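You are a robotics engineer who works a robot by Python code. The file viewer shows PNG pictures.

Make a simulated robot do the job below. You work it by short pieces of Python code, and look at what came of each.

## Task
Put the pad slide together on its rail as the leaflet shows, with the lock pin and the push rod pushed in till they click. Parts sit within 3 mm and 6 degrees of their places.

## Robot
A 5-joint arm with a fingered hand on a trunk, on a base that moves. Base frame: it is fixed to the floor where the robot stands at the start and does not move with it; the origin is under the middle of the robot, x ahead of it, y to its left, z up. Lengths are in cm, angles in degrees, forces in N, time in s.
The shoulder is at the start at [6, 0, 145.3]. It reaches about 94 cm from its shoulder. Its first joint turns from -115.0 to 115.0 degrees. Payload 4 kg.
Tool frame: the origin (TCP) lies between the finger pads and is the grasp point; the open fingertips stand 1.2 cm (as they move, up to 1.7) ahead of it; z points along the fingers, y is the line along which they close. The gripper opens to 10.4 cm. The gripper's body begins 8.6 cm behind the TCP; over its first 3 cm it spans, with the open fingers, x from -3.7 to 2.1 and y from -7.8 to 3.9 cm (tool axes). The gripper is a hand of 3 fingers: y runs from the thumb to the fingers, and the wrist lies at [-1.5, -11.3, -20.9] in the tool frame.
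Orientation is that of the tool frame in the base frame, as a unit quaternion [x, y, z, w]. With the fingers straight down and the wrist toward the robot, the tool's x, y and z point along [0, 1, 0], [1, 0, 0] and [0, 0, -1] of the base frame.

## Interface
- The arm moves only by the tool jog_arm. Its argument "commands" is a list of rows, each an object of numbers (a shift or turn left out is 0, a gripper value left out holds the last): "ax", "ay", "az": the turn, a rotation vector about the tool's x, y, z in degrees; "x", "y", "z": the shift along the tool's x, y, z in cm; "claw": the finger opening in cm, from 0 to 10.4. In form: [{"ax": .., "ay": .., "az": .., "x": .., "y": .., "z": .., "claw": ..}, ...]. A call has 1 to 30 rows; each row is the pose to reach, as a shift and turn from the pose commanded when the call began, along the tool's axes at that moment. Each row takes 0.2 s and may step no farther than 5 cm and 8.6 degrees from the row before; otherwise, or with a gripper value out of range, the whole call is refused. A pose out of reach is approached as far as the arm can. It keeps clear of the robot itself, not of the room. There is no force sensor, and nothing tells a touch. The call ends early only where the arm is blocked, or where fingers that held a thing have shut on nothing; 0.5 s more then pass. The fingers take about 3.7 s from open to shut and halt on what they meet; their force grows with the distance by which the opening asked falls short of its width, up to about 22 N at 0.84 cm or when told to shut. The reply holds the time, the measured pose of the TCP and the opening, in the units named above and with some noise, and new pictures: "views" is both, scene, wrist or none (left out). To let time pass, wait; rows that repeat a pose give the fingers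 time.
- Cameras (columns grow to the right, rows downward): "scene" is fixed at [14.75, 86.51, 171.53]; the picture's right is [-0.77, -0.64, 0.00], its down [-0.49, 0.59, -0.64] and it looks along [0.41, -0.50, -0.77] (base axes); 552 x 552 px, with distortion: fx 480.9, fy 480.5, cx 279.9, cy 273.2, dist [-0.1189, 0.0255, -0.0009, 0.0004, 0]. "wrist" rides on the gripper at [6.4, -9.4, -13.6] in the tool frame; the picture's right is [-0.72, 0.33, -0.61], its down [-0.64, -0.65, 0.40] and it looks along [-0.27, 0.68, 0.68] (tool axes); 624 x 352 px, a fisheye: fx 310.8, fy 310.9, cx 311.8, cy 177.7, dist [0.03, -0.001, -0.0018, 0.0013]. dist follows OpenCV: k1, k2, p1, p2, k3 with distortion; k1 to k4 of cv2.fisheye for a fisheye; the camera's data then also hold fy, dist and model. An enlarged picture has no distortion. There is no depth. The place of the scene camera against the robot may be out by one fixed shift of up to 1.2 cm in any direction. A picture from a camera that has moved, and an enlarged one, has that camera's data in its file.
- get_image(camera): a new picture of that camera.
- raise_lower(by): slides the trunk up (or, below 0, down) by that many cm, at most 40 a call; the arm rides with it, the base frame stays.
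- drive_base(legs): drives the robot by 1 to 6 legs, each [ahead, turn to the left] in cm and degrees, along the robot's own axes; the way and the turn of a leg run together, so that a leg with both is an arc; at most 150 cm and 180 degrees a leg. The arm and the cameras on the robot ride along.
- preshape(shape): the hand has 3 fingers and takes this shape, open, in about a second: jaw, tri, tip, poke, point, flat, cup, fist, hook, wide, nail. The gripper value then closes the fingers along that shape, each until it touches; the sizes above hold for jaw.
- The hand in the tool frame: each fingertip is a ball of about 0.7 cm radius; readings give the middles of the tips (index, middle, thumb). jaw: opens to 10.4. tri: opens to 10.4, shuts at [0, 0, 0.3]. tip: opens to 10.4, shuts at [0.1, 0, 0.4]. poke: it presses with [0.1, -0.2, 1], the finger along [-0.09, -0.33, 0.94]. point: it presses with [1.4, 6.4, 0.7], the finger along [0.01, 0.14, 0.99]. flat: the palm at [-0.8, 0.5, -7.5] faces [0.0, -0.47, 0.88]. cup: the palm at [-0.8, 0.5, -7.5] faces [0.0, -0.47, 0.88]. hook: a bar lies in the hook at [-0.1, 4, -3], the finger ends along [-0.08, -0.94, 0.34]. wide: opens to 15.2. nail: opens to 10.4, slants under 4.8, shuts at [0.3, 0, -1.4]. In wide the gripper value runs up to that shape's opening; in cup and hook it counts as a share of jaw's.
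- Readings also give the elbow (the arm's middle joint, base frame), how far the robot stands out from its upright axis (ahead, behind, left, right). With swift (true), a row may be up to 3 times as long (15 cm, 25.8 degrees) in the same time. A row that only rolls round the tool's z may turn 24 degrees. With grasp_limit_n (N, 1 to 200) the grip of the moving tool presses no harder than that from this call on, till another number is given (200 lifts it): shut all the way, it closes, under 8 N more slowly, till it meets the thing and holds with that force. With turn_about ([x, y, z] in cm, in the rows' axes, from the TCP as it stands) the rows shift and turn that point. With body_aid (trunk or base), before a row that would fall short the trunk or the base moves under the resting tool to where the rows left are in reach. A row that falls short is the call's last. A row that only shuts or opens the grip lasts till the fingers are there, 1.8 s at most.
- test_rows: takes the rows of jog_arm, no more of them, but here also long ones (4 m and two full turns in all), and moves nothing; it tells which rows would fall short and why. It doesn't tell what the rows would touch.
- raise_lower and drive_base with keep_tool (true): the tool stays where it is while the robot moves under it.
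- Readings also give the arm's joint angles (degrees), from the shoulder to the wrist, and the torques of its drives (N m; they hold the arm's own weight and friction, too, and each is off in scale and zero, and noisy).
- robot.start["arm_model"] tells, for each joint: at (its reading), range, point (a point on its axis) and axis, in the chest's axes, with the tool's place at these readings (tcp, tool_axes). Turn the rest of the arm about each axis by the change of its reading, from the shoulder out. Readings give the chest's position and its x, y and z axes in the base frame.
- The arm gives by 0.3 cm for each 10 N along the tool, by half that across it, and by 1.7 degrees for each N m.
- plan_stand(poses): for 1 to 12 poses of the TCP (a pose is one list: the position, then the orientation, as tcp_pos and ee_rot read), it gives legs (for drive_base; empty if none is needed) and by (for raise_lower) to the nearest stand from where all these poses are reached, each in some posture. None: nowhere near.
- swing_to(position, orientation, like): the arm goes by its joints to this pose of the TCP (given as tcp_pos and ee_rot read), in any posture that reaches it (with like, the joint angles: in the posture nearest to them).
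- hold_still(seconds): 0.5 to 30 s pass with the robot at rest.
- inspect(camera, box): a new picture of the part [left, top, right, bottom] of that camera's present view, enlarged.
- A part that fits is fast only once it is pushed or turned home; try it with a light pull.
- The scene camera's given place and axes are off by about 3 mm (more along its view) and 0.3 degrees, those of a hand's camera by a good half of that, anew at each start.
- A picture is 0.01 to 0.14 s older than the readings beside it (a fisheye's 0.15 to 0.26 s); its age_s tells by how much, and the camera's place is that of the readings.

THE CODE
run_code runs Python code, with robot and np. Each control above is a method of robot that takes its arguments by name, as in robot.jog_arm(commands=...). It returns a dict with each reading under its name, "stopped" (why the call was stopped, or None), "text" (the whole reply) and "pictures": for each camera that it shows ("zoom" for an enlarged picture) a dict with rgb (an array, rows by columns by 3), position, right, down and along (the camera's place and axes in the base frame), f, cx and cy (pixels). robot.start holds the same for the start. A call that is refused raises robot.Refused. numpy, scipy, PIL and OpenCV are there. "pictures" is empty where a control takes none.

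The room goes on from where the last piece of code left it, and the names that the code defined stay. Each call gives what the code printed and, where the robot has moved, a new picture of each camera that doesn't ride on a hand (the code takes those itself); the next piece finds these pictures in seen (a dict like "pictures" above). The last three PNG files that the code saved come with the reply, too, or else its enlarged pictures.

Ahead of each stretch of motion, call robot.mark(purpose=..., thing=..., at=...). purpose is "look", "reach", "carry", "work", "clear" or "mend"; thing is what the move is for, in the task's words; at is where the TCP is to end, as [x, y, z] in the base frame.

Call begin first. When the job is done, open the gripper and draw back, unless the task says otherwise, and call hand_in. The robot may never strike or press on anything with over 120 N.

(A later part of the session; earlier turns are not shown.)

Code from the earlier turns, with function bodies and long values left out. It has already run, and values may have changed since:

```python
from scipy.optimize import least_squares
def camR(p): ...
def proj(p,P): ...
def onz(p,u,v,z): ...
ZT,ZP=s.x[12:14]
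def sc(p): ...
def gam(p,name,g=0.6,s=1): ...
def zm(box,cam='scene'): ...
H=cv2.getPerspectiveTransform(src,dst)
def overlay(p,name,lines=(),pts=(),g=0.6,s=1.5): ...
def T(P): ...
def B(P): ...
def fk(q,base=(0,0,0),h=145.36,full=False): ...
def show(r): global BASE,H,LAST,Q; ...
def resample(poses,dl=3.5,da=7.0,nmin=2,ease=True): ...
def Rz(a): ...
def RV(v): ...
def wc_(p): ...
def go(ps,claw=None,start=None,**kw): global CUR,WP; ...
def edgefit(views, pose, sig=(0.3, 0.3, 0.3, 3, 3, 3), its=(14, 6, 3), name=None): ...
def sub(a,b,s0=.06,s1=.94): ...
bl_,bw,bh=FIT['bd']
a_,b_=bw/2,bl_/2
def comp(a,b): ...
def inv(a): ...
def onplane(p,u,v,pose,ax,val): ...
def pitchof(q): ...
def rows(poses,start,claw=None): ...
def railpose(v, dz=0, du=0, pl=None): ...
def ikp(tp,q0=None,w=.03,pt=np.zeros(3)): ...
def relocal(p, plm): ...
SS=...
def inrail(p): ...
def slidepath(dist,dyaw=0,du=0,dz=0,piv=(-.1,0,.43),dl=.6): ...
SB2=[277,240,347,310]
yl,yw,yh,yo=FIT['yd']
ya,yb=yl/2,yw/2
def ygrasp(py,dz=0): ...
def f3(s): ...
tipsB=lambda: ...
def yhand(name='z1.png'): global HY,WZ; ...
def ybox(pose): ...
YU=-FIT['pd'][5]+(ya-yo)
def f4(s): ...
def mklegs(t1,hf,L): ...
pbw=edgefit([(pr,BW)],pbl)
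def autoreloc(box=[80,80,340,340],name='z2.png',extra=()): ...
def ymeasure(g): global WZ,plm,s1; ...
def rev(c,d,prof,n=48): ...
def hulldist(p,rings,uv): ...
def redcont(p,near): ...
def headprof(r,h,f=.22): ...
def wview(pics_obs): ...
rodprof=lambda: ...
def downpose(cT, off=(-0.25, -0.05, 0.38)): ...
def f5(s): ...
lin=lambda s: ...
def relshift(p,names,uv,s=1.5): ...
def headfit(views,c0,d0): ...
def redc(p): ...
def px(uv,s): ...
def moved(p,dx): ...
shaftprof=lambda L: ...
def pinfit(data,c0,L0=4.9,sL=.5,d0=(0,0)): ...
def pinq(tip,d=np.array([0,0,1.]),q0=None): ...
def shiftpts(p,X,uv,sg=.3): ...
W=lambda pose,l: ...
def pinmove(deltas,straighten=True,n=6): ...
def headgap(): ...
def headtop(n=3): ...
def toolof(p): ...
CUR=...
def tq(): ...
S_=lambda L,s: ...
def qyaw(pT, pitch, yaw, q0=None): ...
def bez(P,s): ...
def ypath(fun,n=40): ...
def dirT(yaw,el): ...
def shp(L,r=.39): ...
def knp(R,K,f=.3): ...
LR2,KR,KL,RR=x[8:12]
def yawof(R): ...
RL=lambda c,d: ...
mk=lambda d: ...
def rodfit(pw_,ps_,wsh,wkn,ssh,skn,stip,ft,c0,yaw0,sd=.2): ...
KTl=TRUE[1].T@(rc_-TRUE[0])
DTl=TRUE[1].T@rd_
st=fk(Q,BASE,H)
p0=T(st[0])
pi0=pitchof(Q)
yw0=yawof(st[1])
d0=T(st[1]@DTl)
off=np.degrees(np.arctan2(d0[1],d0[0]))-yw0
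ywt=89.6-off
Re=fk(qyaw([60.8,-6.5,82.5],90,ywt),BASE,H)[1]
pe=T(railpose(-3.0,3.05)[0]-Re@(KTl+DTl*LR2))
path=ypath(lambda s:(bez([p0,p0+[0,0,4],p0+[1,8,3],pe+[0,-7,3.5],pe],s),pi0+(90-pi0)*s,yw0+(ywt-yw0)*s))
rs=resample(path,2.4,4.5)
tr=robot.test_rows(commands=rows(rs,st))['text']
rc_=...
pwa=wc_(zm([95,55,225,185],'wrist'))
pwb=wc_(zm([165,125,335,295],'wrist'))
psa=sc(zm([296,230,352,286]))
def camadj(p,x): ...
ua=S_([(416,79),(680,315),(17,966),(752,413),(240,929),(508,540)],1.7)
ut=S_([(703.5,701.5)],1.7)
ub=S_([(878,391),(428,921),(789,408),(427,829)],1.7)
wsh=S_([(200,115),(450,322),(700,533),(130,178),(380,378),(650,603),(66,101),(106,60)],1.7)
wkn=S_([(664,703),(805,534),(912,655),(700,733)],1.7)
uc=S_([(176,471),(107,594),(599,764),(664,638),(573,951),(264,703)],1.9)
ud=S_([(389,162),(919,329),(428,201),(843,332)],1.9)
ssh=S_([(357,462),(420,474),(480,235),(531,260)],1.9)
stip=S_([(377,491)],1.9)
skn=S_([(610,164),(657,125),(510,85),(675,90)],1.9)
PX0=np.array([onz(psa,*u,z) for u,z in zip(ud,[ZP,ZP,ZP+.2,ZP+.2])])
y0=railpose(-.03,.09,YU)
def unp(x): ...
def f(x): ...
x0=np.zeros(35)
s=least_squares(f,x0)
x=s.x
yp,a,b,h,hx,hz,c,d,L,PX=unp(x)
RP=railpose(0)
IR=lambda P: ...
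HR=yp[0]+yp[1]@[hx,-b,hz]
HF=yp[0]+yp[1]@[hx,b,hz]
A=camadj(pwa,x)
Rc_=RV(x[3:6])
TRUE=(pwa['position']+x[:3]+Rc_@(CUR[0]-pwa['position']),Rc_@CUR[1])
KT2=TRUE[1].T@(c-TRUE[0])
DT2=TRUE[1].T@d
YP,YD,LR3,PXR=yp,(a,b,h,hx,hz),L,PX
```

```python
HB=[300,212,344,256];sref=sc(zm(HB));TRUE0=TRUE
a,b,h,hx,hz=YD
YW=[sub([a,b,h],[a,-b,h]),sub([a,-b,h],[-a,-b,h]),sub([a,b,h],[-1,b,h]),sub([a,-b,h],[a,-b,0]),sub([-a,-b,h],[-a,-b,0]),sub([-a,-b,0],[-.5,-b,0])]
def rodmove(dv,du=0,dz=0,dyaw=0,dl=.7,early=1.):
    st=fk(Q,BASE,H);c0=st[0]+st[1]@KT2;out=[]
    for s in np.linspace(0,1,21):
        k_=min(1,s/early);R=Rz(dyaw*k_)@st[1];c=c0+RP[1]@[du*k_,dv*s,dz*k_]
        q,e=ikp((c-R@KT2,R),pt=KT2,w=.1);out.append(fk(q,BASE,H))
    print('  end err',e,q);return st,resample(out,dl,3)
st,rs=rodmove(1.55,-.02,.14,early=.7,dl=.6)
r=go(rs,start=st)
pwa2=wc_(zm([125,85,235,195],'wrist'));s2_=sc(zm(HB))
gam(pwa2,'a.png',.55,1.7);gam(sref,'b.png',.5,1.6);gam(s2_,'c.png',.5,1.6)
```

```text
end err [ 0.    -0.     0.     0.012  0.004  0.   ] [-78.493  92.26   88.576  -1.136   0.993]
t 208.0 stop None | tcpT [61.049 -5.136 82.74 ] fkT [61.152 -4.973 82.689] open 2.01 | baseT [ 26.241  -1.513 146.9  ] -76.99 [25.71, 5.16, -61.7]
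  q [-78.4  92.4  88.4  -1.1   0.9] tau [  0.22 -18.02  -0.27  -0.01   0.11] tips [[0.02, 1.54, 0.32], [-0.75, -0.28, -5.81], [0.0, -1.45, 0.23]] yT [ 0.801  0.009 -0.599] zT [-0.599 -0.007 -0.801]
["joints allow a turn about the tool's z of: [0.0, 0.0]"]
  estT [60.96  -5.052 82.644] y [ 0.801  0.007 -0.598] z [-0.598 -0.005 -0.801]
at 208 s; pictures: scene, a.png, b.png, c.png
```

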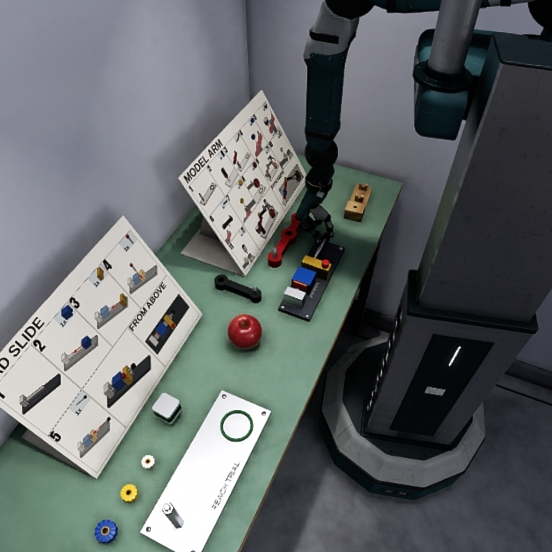

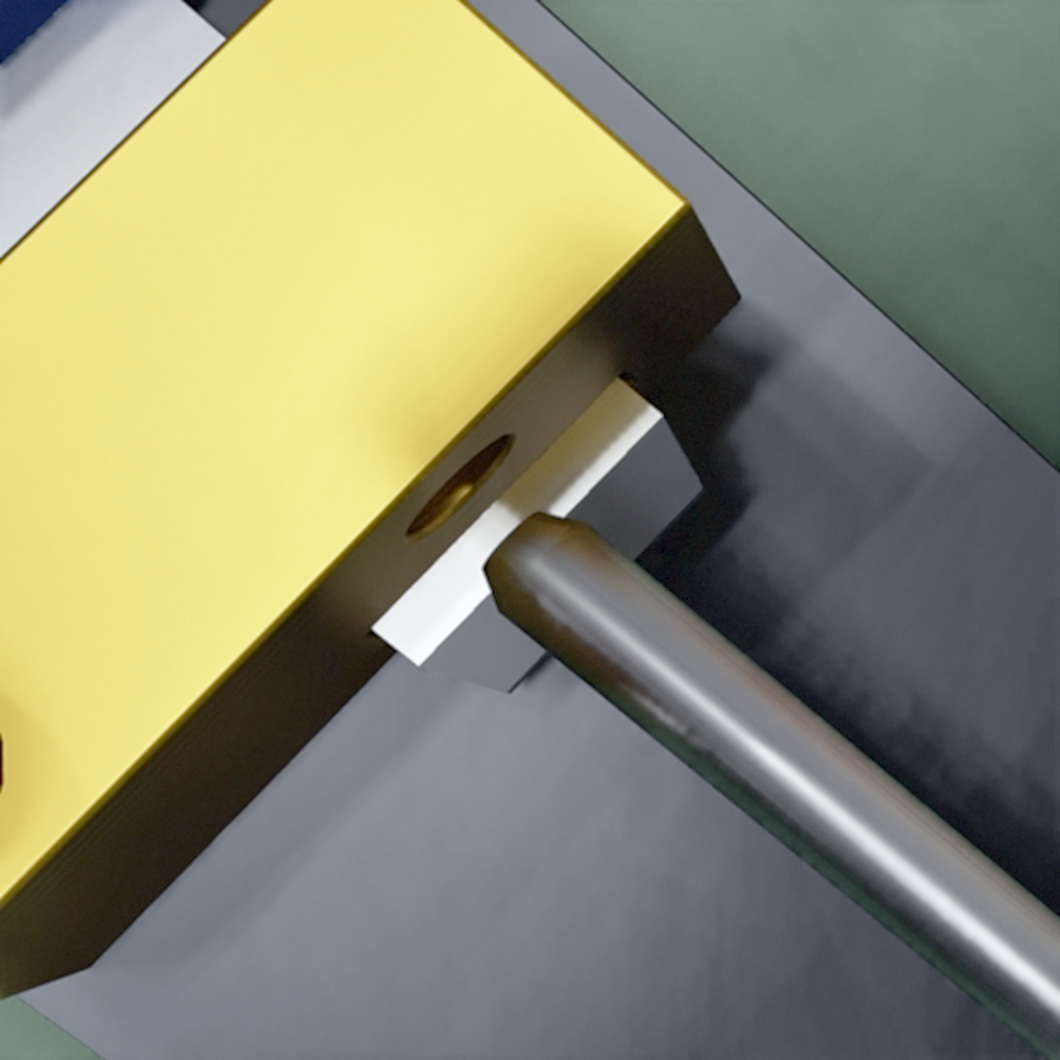

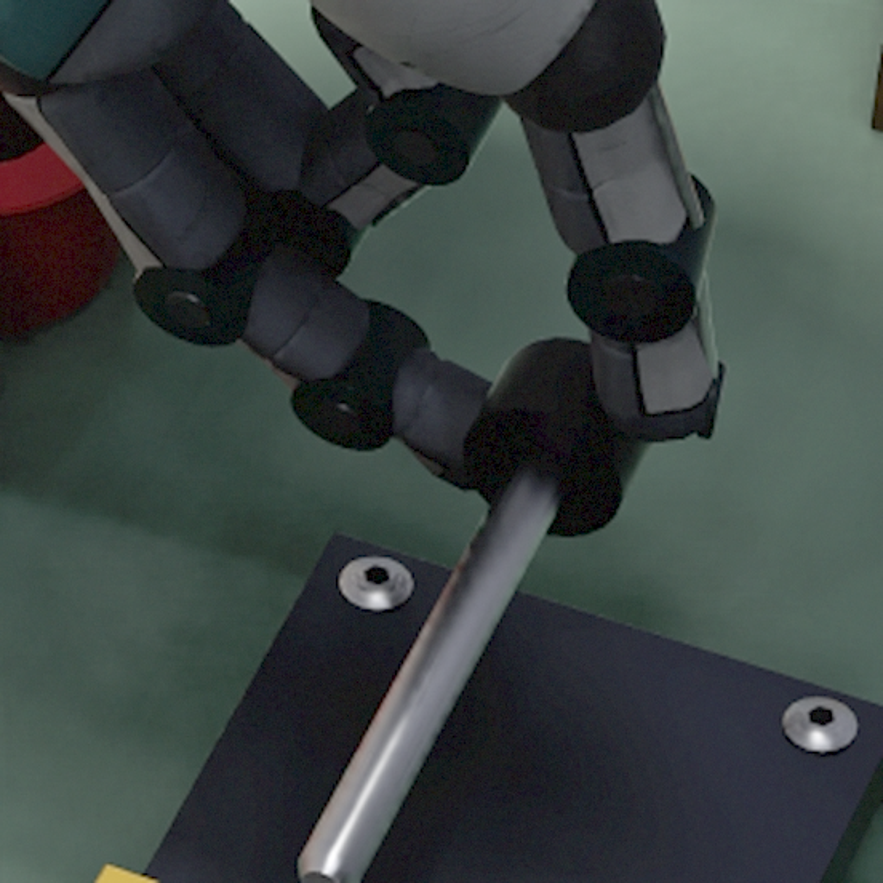

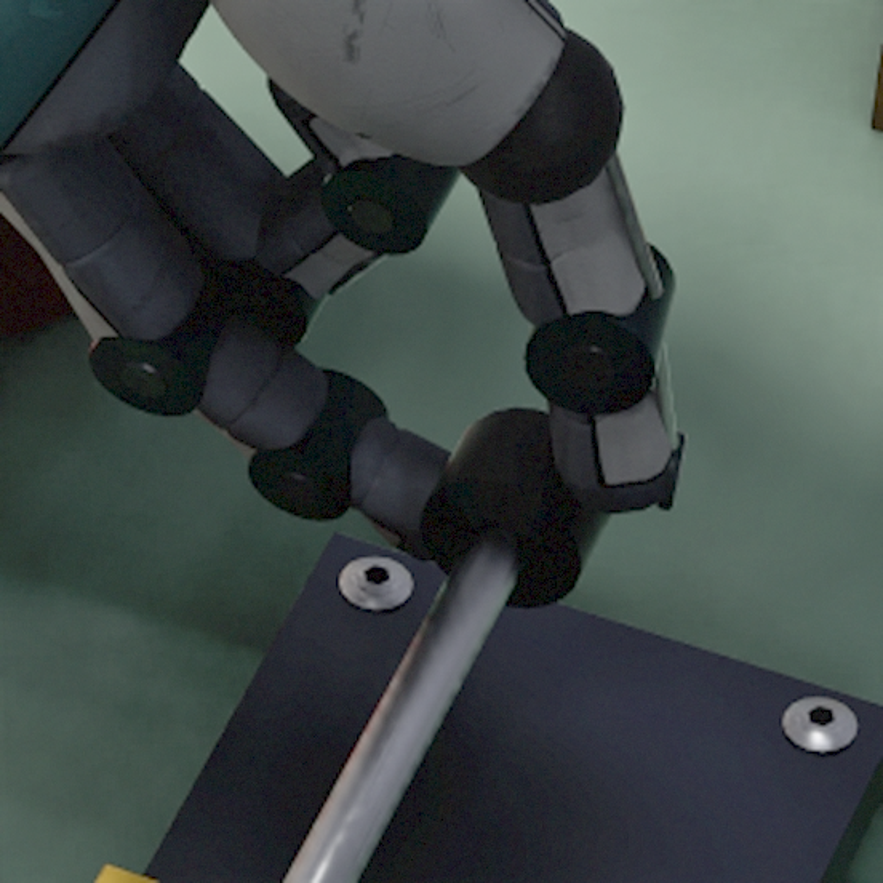

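```python
pwb2=wc_(zm([165,125,335,295],'wrist'));gam(pwb2,'a.png',.5,1.7)
Y=lambda P:YP[0]+np.array(P)@YP[1].T
def camat(p,tp):
    M=comp(tp,inv(CUR));q=dict(p);q['position']=M[0]+M[1]@p['position'];q['right'],q['down'],q['along']=(M[1]@camR(p)).T;return q
ua=S_([(690,205),(742,296),(91,968),(460,487)],1.7)
def f(x):
    tp=(TRUE0[0]+x[:3],RV(x[3:])@TRUE0[1]);A=camat(pwa2,tp)
    return np.r_[(proj(A,Y([[a,-b,h],[a,-b,0],[-a,-b,0],[hx,-b,hz]]))-ua).ravel()/1.5,(proj(s2_,tp[0]+tp[1]@KT2)-proj(sref,TRUE0[0]+TRUE0[1]@KT2)-np.array([-41.5,71])/1.6).ravel()*2,x[3:]/.1]
s=least_squares(f,np.r_[B([0,1.5,.1]),0,0,0]);x=s.x;print(T(x[:3]),x[3:],s.fun.round(1))
TRUE=(TRUE0[0]+x[:3],RV(x[3:])@TRUE0[1]);print('knob',IR(TRUE[0]+TRUE[1]@KT2),'tip',IR(TRUE[0]+TRUE[1]@(KT2+DT2*LR3)),'hole',IR(HR))
print((proj(camat(pwa2,TRUE),TRUE[0]+TRUE[1]@(KT2+DT2*LR3))+.5)*1.7-.5)
```

```text
[0.004 1.485 0.071] [-0.007  0.026  0.239] [-0.7  2.4 -0.1  1.5 -1.1 -1.1 -0.5  0.8  2.5  0.6 -0.1  0.3  2.4]
knob [ 0.03  -9.458  3.013] tip [-0.036 -1.619  2.853] hole [-0.015 -1.204  2.923]
[[511.5   536.685]]
at 208 s; pictures: a.png
```

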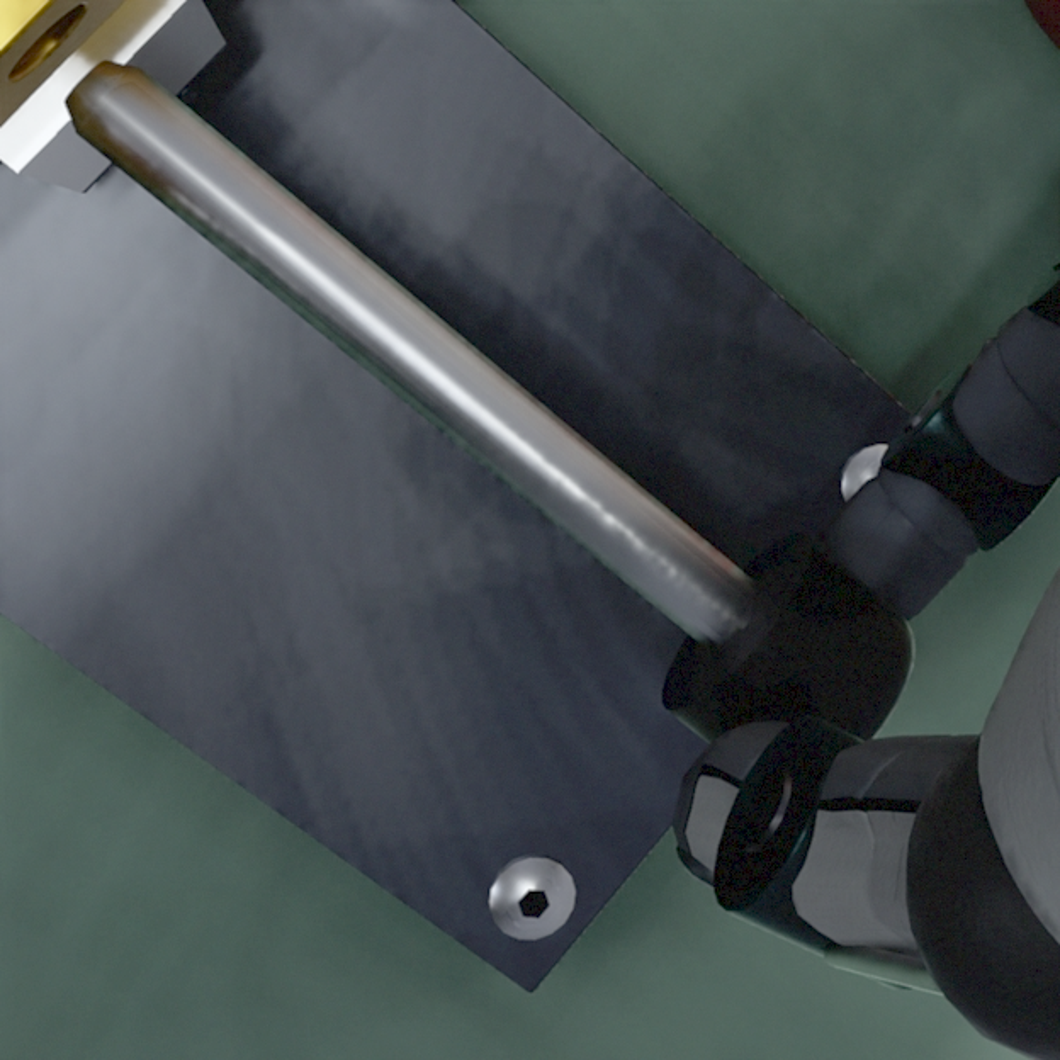

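```python
robot.mark(purpose='work',thing='push rod',at=[float(v) for v in CUR[0]+RP[1]@[0,7.6,-.1]])
st,rs=rodmove(1.6,0,.05,early=.25,dl=.45)
r=go(rs,start=st)
pwb2=wc_(zm([150,110,335,295],'wrist'));gam(pwb2,'a.png',.5,1.6)
psa2=sc(zm([296,230,352,286]));gam(psa2,'b.png',.5,1.9)
```

```text
end err [ 0.    -0.     0.     0.012  0.004  0.   ] [-80.863  92.329  88.345  -0.973   3.363]
t 209.0 stop None | tcpT [61.165 -3.489 82.88 ] fkT [61.181 -3.494 82.871] open 2.01 | baseT [ 26.246  -1.535 146.9  ] -76.99 [25.71, 5.16, -61.7]
  q [-80.7  92.1  88.6  -1.    3.3] tau [  0.02 -17.88  -0.54   0.04   0.1 ] tips [[0.02, 1.54, 0.32], [-0.75, -0.28, -5.81], [0.0, -1.45, 0.23]] yT [ 0.802  0.007 -0.598] zT [-0.598 -0.005 -0.802]
["joints allow a turn about the tool's z of: [0.0, 0.0]"]
  estT [60.945 -3.596 82.898] y [ 0.801  0.006 -0.598] z [-0.598 -0.006 -0.801]
at 209 s; pictures: scene, a.png, b.png
```

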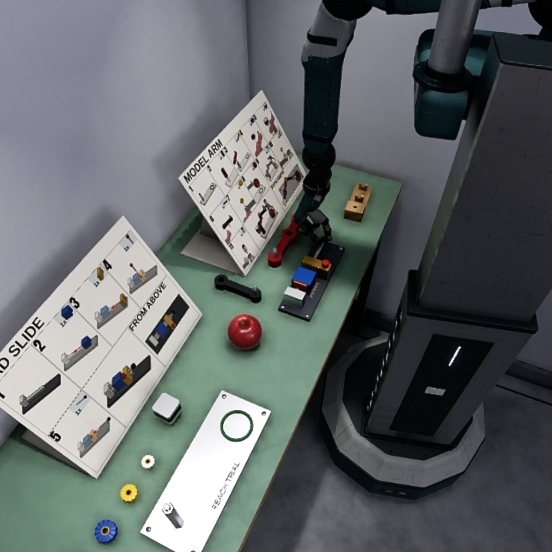

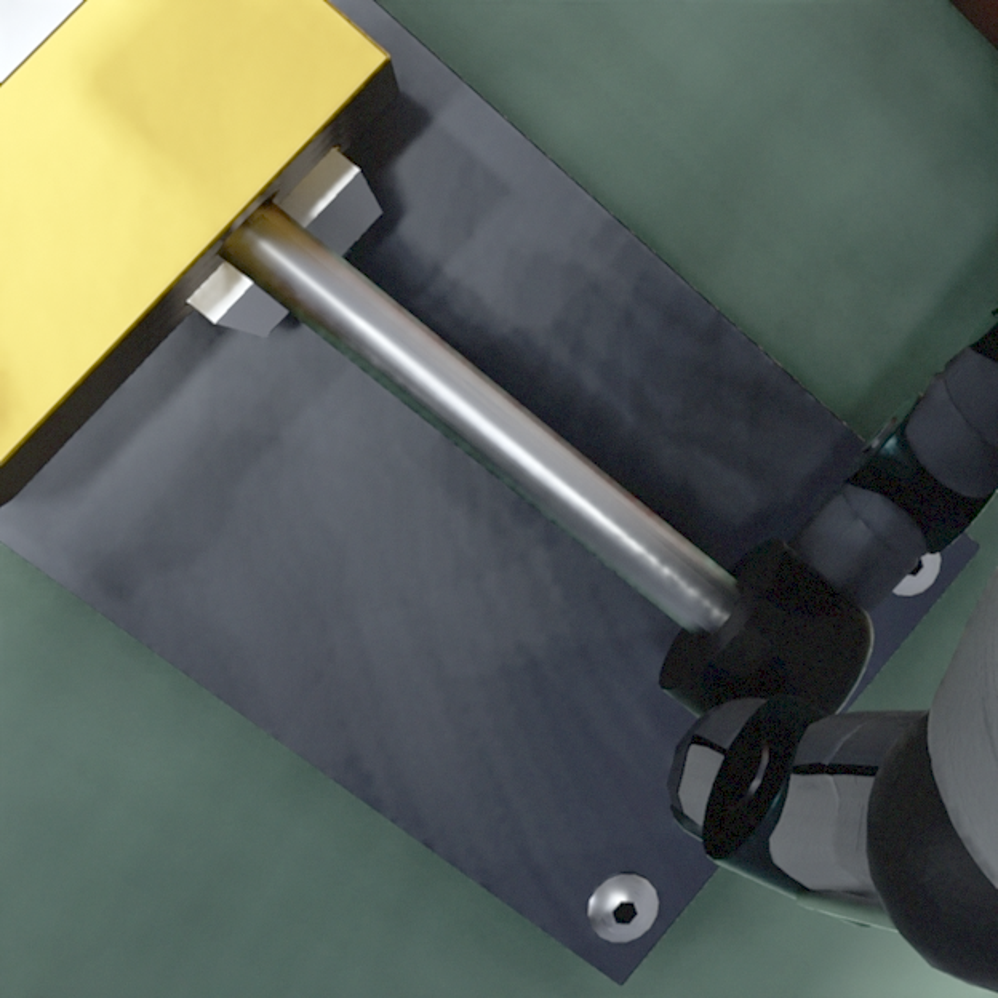

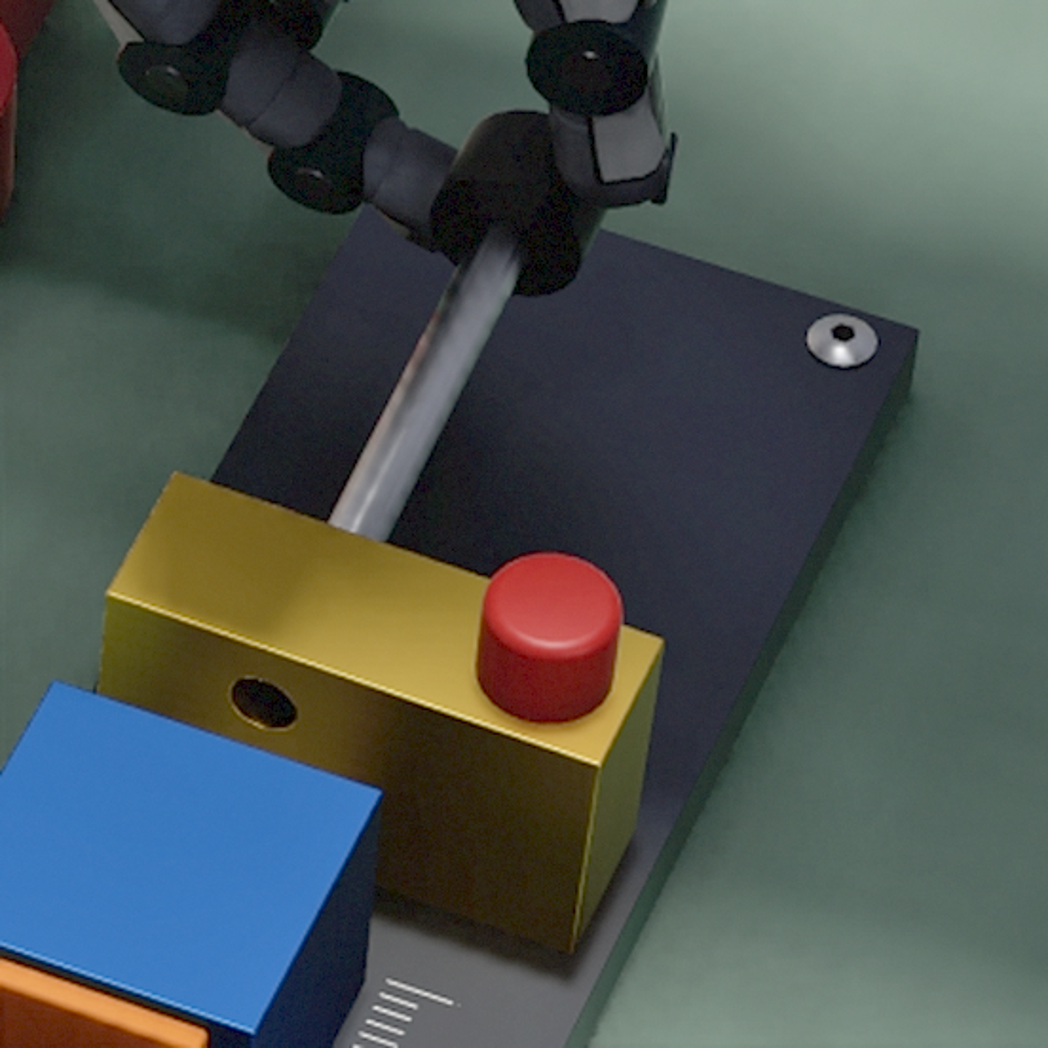

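```python
st,rs=rodmove(3.5,-.03,-.17,dl=.7)
r=go(rs,start=st)
pwb2=wc_(zm([130,90,335,295],'wrist'));gam(pwb2,'a.png',.5,1.6)
psa2=sc(zm([290,236,346,292]));gam(psa2,'b.png',.5,1.9)
def bluev(v0):
    p_=edgefit([(sc(zm(SB2)),SS)],railpose(v0,.1),sig=(.1,.5,.03,.5,.5,1),name=['c.png']);print('blue',inrail(p_));return inrail(p_)[0][1]
bv=bluev(4.98)
```

```text
end err [ 0.    -0.     0.     0.026  0.012  0.   ] [-86.032  92.461  87.567  -0.327   8.632]
t 210.9 stop None | tcpT [61.093  0.023 82.69 ] fkT [61.178  0.033 82.68 ] open 2.01 | baseT [ 26.24   -1.554 146.9  ] -76.99 [25.71, 5.16, -61.7]
  q [-86.1  92.5  87.5  -0.3   8.7] tau [ -0.46 -17.69  -0.56   0.08   0.11] tips [[0.02, 1.54, 0.32], [-0.75, -0.28, -5.81], [0.0, -1.45, 0.23]] yT [ 0.802  0.007 -0.598] zT [-0.598 -0.005 -0.802]
["joints allow a turn about the tool's z of: [0.0, 0.0]"]
  estT [61.008 -0.003 82.652] y [ 0.801  0.004 -0.598] z [-0.598 -0.003 -0.801]
  edgefit [ 0.068 -0.077  0.007 -0.451 -0.174 -0.367] sd [0.024 0.034 0.03  0.303 0.331 0.345] med 0.26 67
blue (array([0.068, 4.903, 0.107]), array([-0.451, -0.174, -0.367]))
at 211 s; pictures: scene, a.png, b.png, c.png
```

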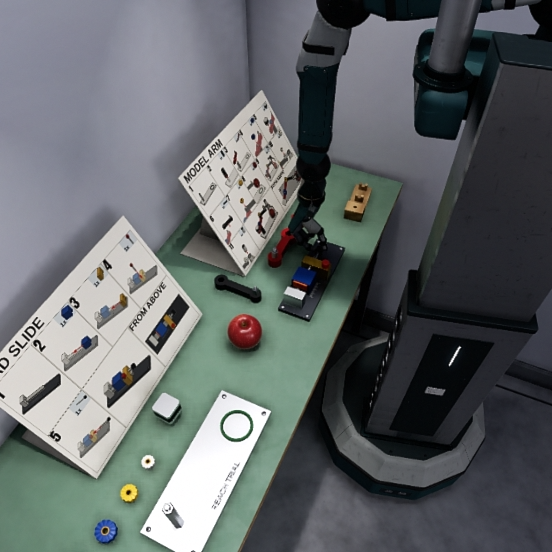

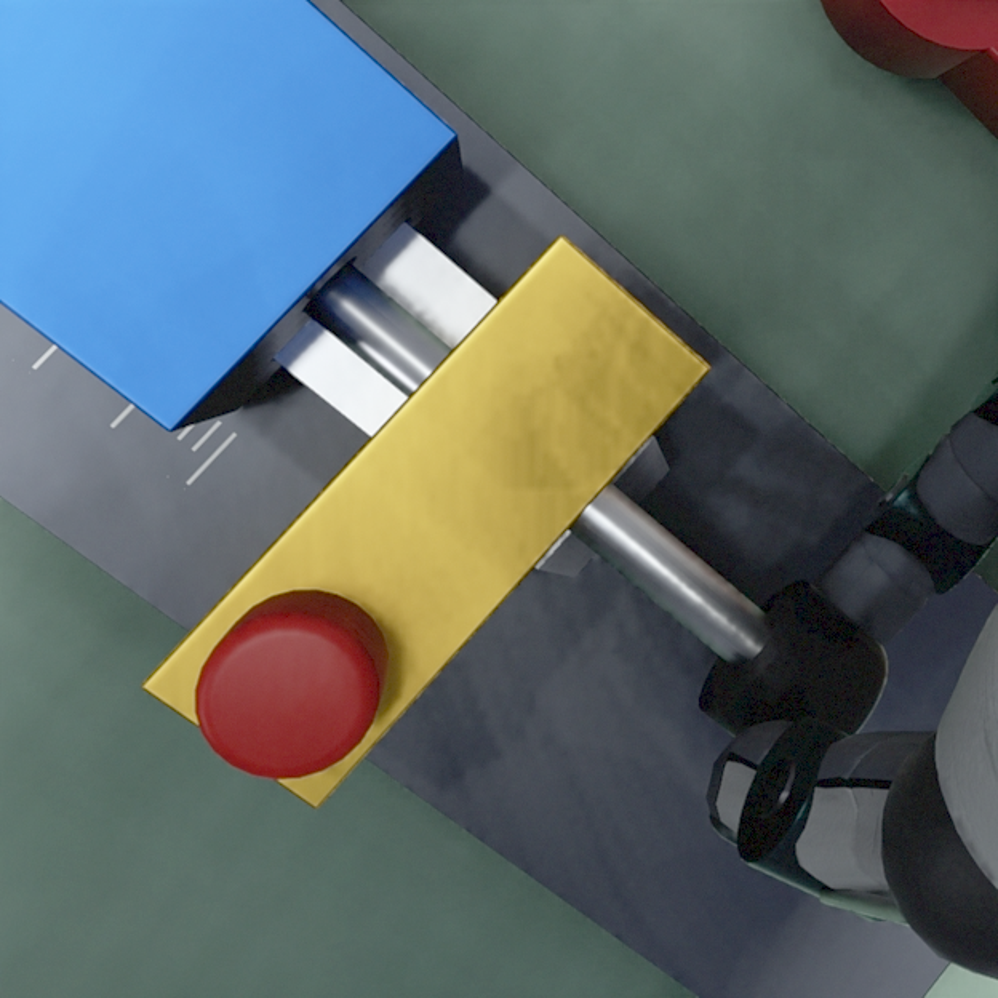

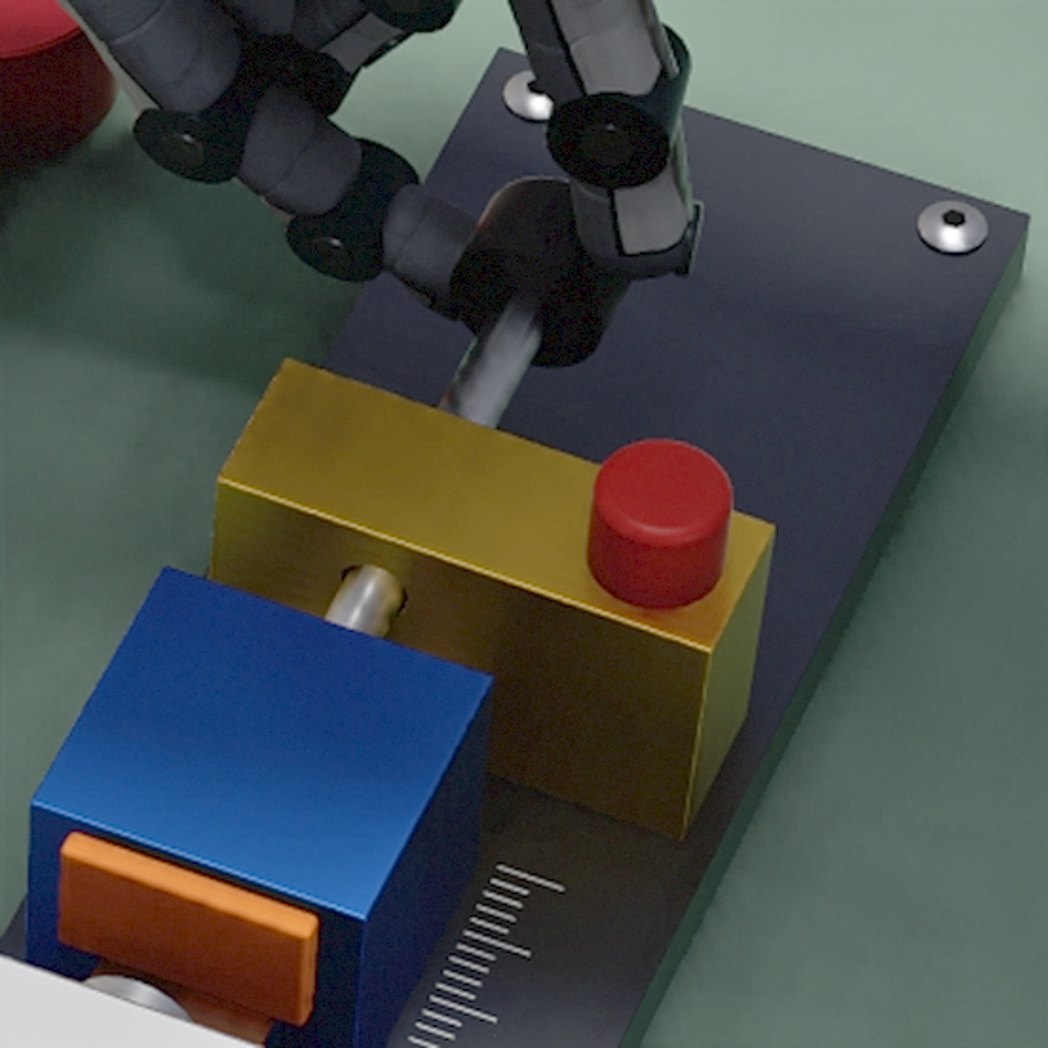

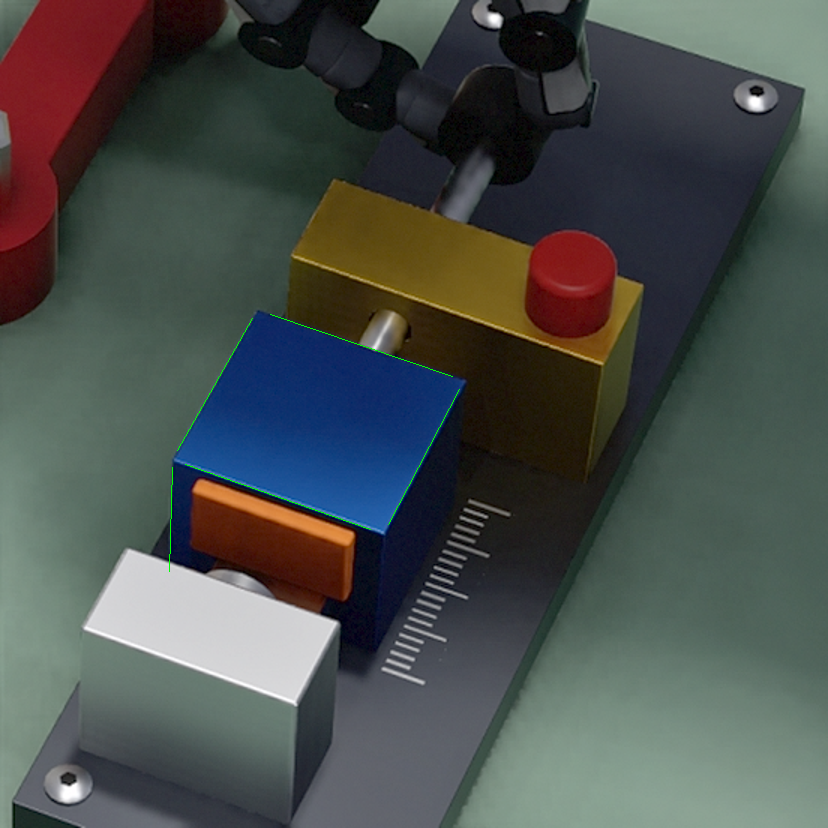

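```python
st,rs=rodmove(1.8,0,-.03,dl=.5)
r=go(rs,start=st)
pwb2=wc_(zm([110,70,335,295],'wrist'));gam(pwb2,'a.png',.5,1.6)
psa2=sc(zm([290,236,346,292]));gam(psa2,'b.png',.5,1.9)
bv=bluev(6.2)
```

```text
end err [ 0.    -0.     0.     0.013  0.007  0.   ] [-88.781  92.618  86.817   0.266  11.381]
t 212.0 stop None | tcpT [61.056  1.753 82.71 ] fkT [61.124  1.803 82.661] open 2.0 | baseT [ 26.257  -1.569 146.9  ] -77.0 [25.71, 5.15, -61.7]
  q [-88.8  92.6  86.9   0.3  11.3] tau [ -0.64 -19.61  -0.99  -0.01   0.15] tips [[-0.03, 1.63, 0.29], [-0.75, -0.28, -5.81], [0.0, -1.45, 0.23]] yT [ 0.801  0.008 -0.598] zT [-0.598 -0.004 -0.801]
["joints allow a turn about the tool's z of: [0.0, 0.0]"]
  estT [60.963  1.881 82.672] y [ 0.801  0.008 -0.599] z [-0.599 -0.003 -0.801]
  edgefit [-0.01   0.023  0.002 -0.108 -0.224 -0.016] sd [0.03  0.055 0.03  0.488 0.401 0.406] med 0.32 45
blue (array([-0.01 ,  6.223,  0.102]), array([-0.108, -0.224, -0.016]))
at 212 s; pictures: scene, a.png, b.png, c.png
```

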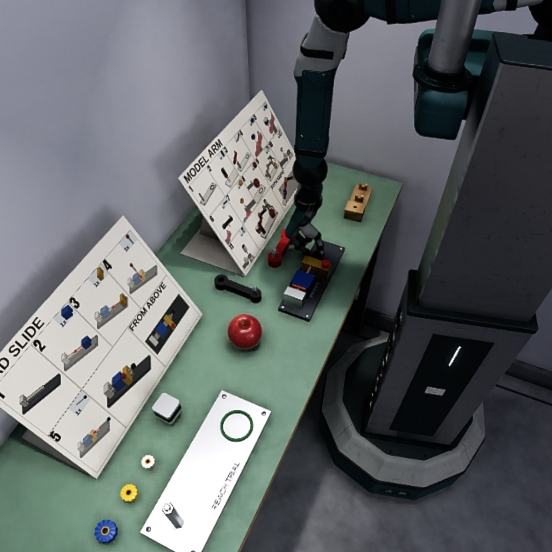

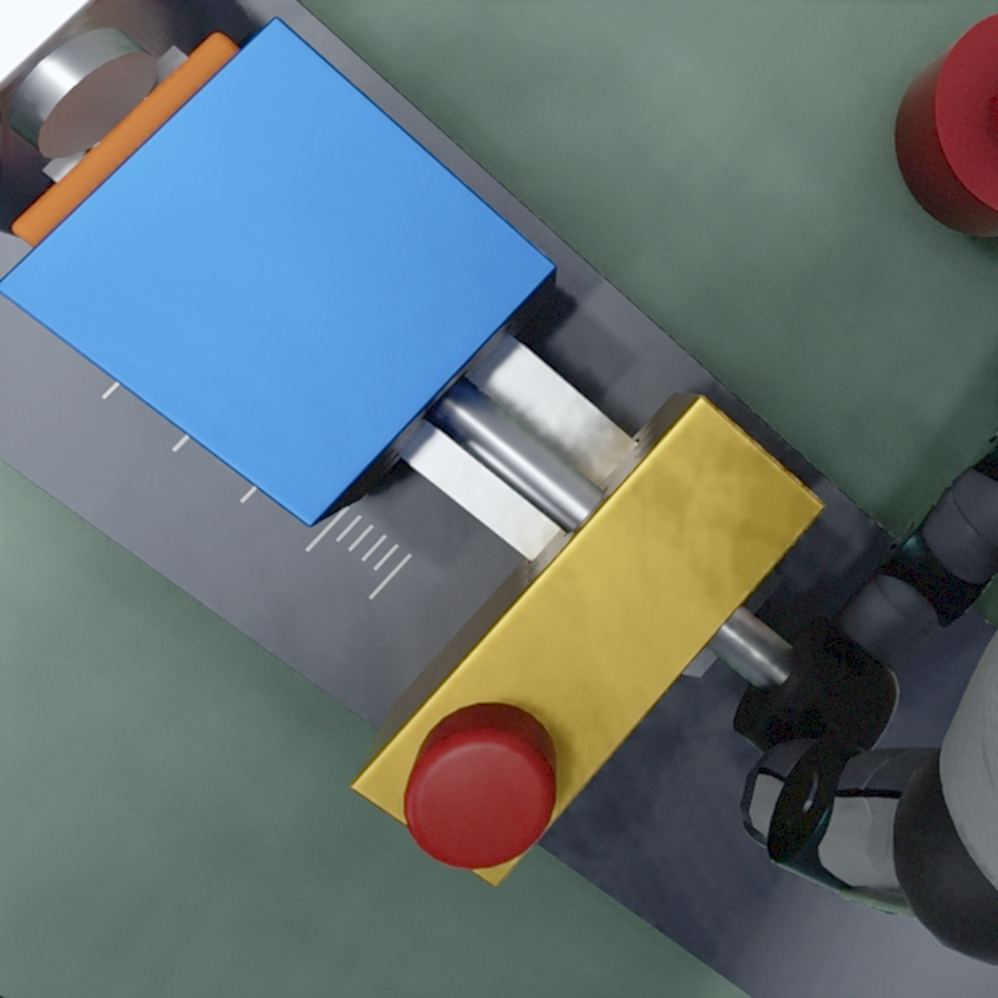

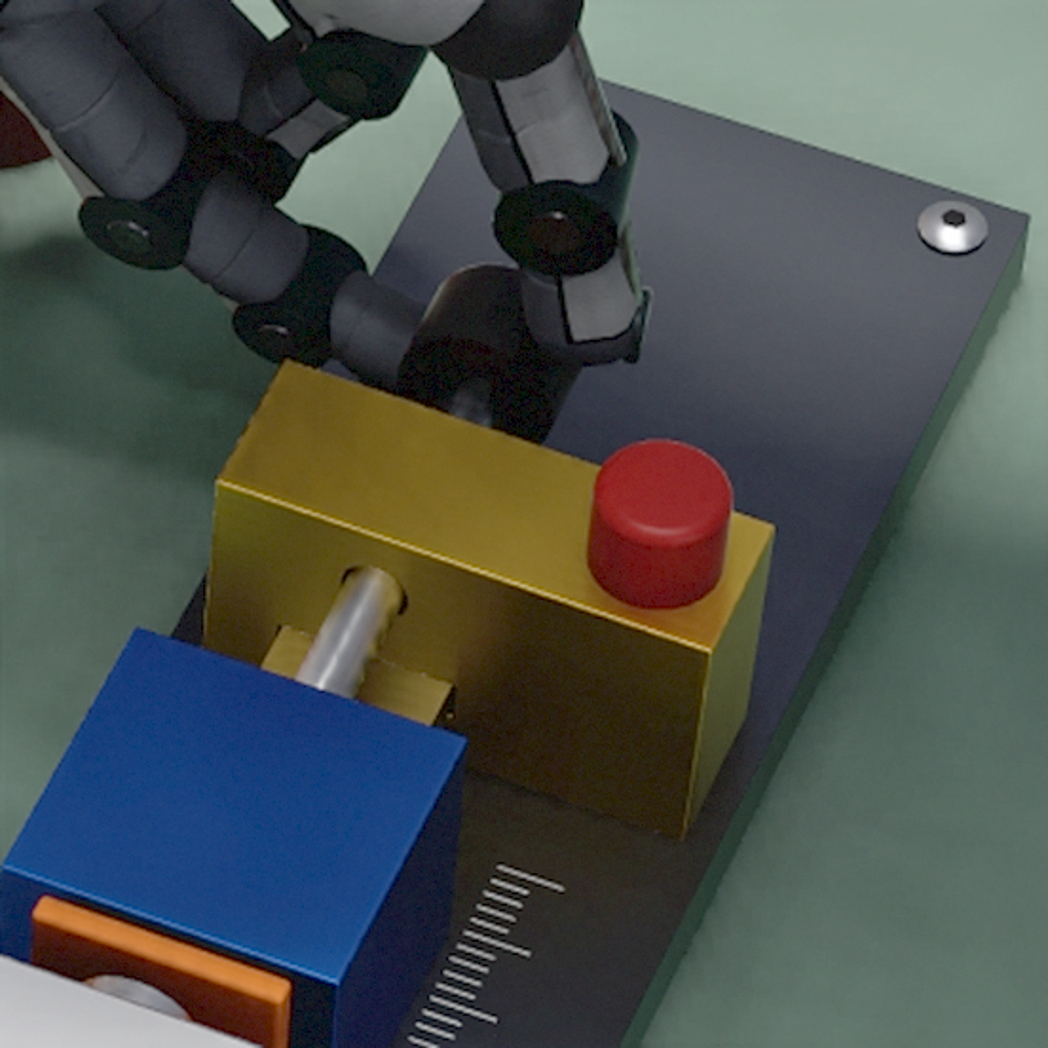

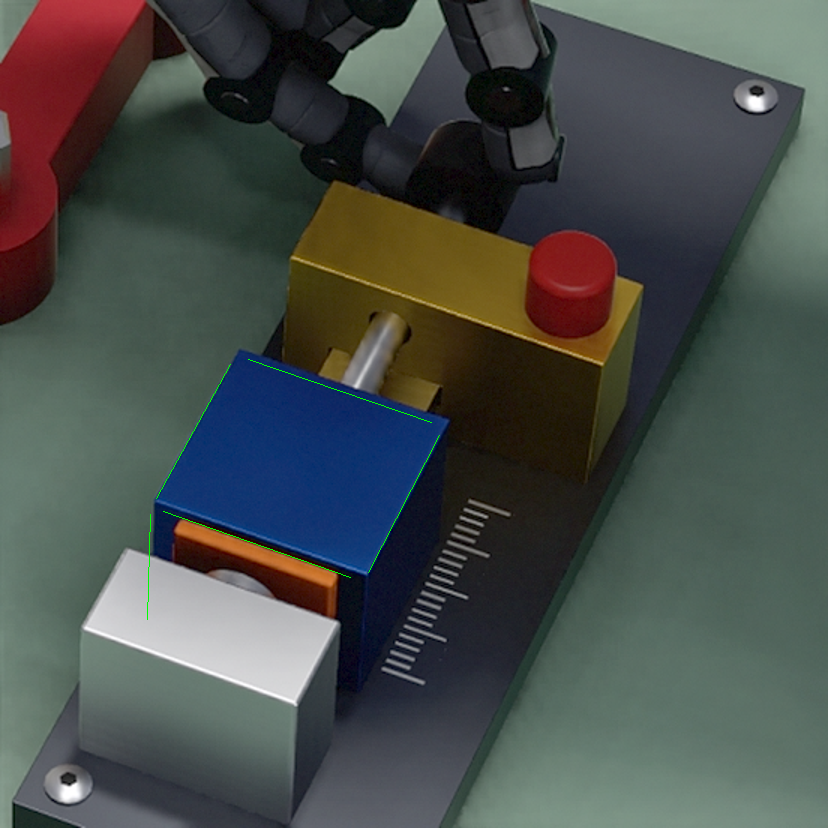

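```python
def bluev(v0,name='c.png'):
    p_=sc(zm(SB2));P=edgefit([(p_,SS[:4] if len(SS)>4 else SS)],railpose(v0,.1),sig=(.1,.5,.03,.3,.3,1),its=(6,4,3),name=[name]);print('blue',inrail(P));return inrail(P)[0][1]
print(SS)
for uv in [(134,628),(467,740),(336,981)]:print(onplane(psa2,*S_([uv],1.9)[0],RP,2,bh+.1))
def wloc(p,uv,s):
    uv=S_(uv,s);X=Y([[a,b,h],[a,-b,h],[-a,-b,h],[-a,b,h]]);zt=TRUE0[0][2]
    f=lambda x:np.r_[(proj(camat(p,(CUR[0]+x[:3],RV(x[3:])@TRUE0[1])),X)-uv).ravel(),x[3:]/.3,(CUR[0][2]+x[2]-zt)/.1]
    r=least_squares(f,np.zeros(6));print('  wloc',T(r.x[:3]),r.x[3:],np.abs(r.fun).max().round(1));return (CUR[0]+r.x[:3],RV(r.x[3:])@TRUE0[1])
TRUE=wloc(pwb2,[(702,395),(826,505),(497,886),(351,788)],1.6);A=camat(pwb2,TRUE)
print('knob (fixed in hand)',IR(TRUE[0]+TRUE[1]@KT2))
for uv in [(557,268),(312,526),(278,16)]:print(onplane(A,*S_([uv],1.6)[0],RP,2,bh+.1))
print('boss',[onplane(A,*S_([uv],1.6)[0],RP,2,2.9) for uv in [(42,155),(155,60)]],'pad',[onplane(A,*S_([uv],1.6)[0],RP,2,3.75) for uv in [(12,228),(217,31)]])
overlay(A,'a.png',RL(TRUE[0]+TRUE[1]@KT2,TRUE[1]@DT2),g=.5,s=1.6)
bv=bluev(5.95)
```

```text
[(array([-2.002,  2.172,  3.859]), array([2.002, 2.172, 3.859])), (array([2.275, 1.911, 3.859]), array([ 2.275, -1.911,  3.859])), (array([ 2.002, -2.172,  3.859]), array([-2.002, -2.172,  3.859])), (array([-2.275, -1.911,  3.859]), array([-2.275,  1.911,  3.859])), (array([2.275, 2.172, 3.627]), array([2.275, 2.172, 0.232]))]
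[2.273 3.873 3.959]
[-2.317  3.868  3.959]
[-2.266  8.177  3.959]
  wloc [-0.    -0.373 -0.145] [-0.059 -0.105 -0.387] 1.3
knob (fixed in hand) [-0.034 -2.605  2.87 ]
[2.227 3.667 3.959]
[-2.28   3.694  3.959]
[2.268 8.005 3.959]
boss [array([-0.893,  9.06 ,  2.9  ]), array([0.898, 8.956, 2.9  ])] pad [array([-1.67 ,  8.419,  3.75 ]), array([1.653, 8.412, 3.75 ])]
  edgefit [-0.012  0.072  0.005 -0.268 -0.121 -0.155] sd [0.022 0.031 0.03  0.243 0.267 0.357] med 0.45 56
blue (array([-0.012,  6.022,  0.105]), array([-0.268, -0.121, -0.155]))
at 212 s; pictures: a.png, c.png
```

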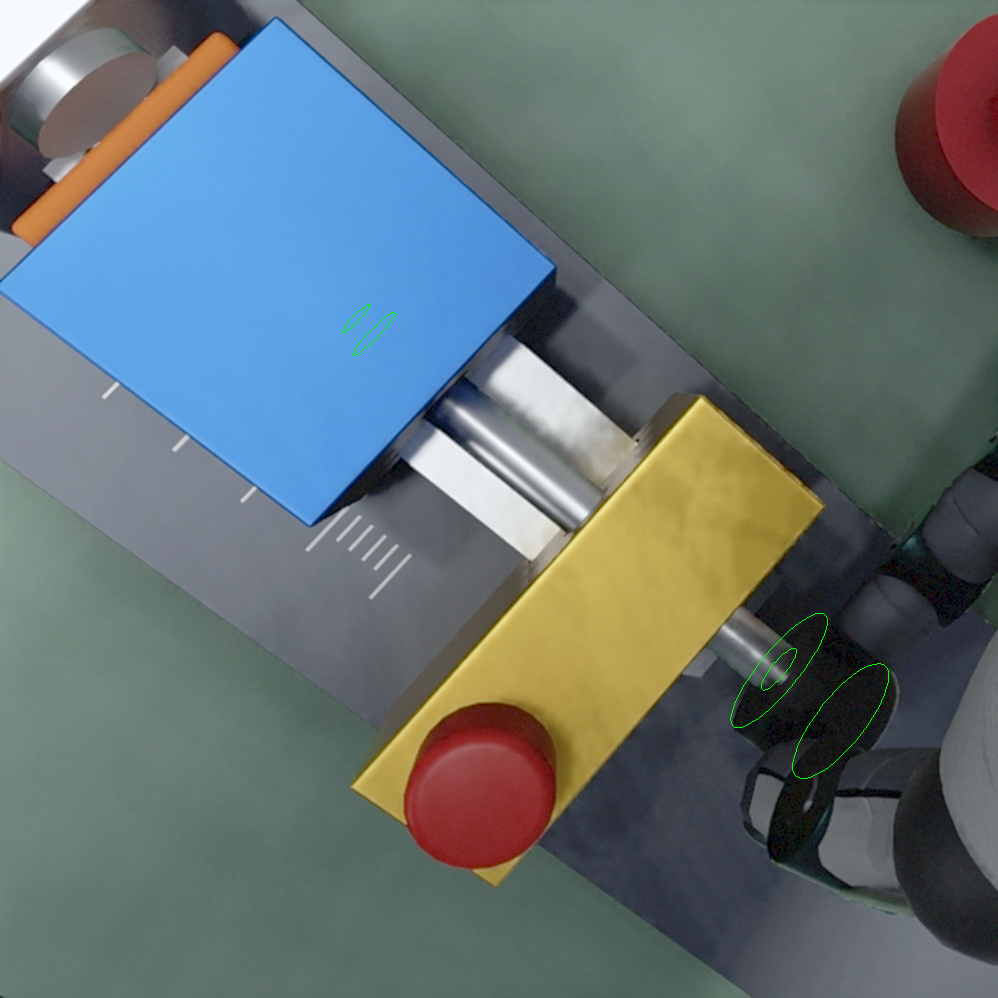

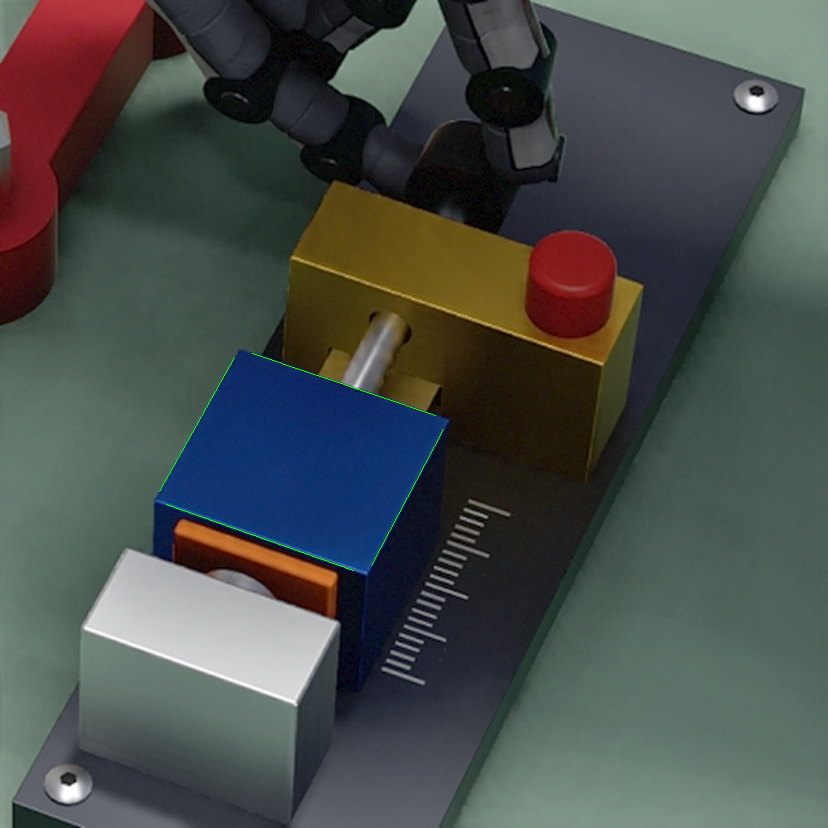

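```python
WB=[110,70,335,295]
st,rs=rodmove(1.15,0.02,0.02,dl=.3)
r=go(rs,start=st)
pwb2=wc_(zm(WB,'wrist'));gam(pwb2,'a.png',.5,1.6)
psa2=sc(zm([290,236,346,292]));gam(psa2,'b.png',.5,1.9)
pk=wc_(zm([250,185,340,275],'wrist'));gam(pk,'c.png',.45,1.5)
```

```text
end err [ 0.    -0.     0.     0.005  0.003  0.   ] [-90.482  92.623  86.422   0.755  12.982]
t 213.2 stop None | tcpT [61.079  2.565 82.85 ] fkT [61.124  2.531 82.77 ] open 1.92 | baseT [ 26.193  -1.728 146.98 ] -77.03 [25.71, 5.14, -61.7]
  q [-90.1  92.6  86.5   0.7  12.8] tau [ -4.16 -21.3   -1.95  -0.39   0.42] tips [[-0.03, 1.63, 0.29], [-0.83, -0.24, -5.87], [-0.22, -1.4, 0.2]] yT [ 0.8    0.004 -0.6  ] zT [-0.6    0.001 -0.8  ]
["joints allow a turn about the tool's z of: [0.0, 0.0]"]
  estT [60.996  2.476 82.638] y [ 0.8    0.005 -0.6  ] z [-0.6   -0.002 -0.8  ]
at 213 s; pictures: scene, a.png, b.png, c.png
```

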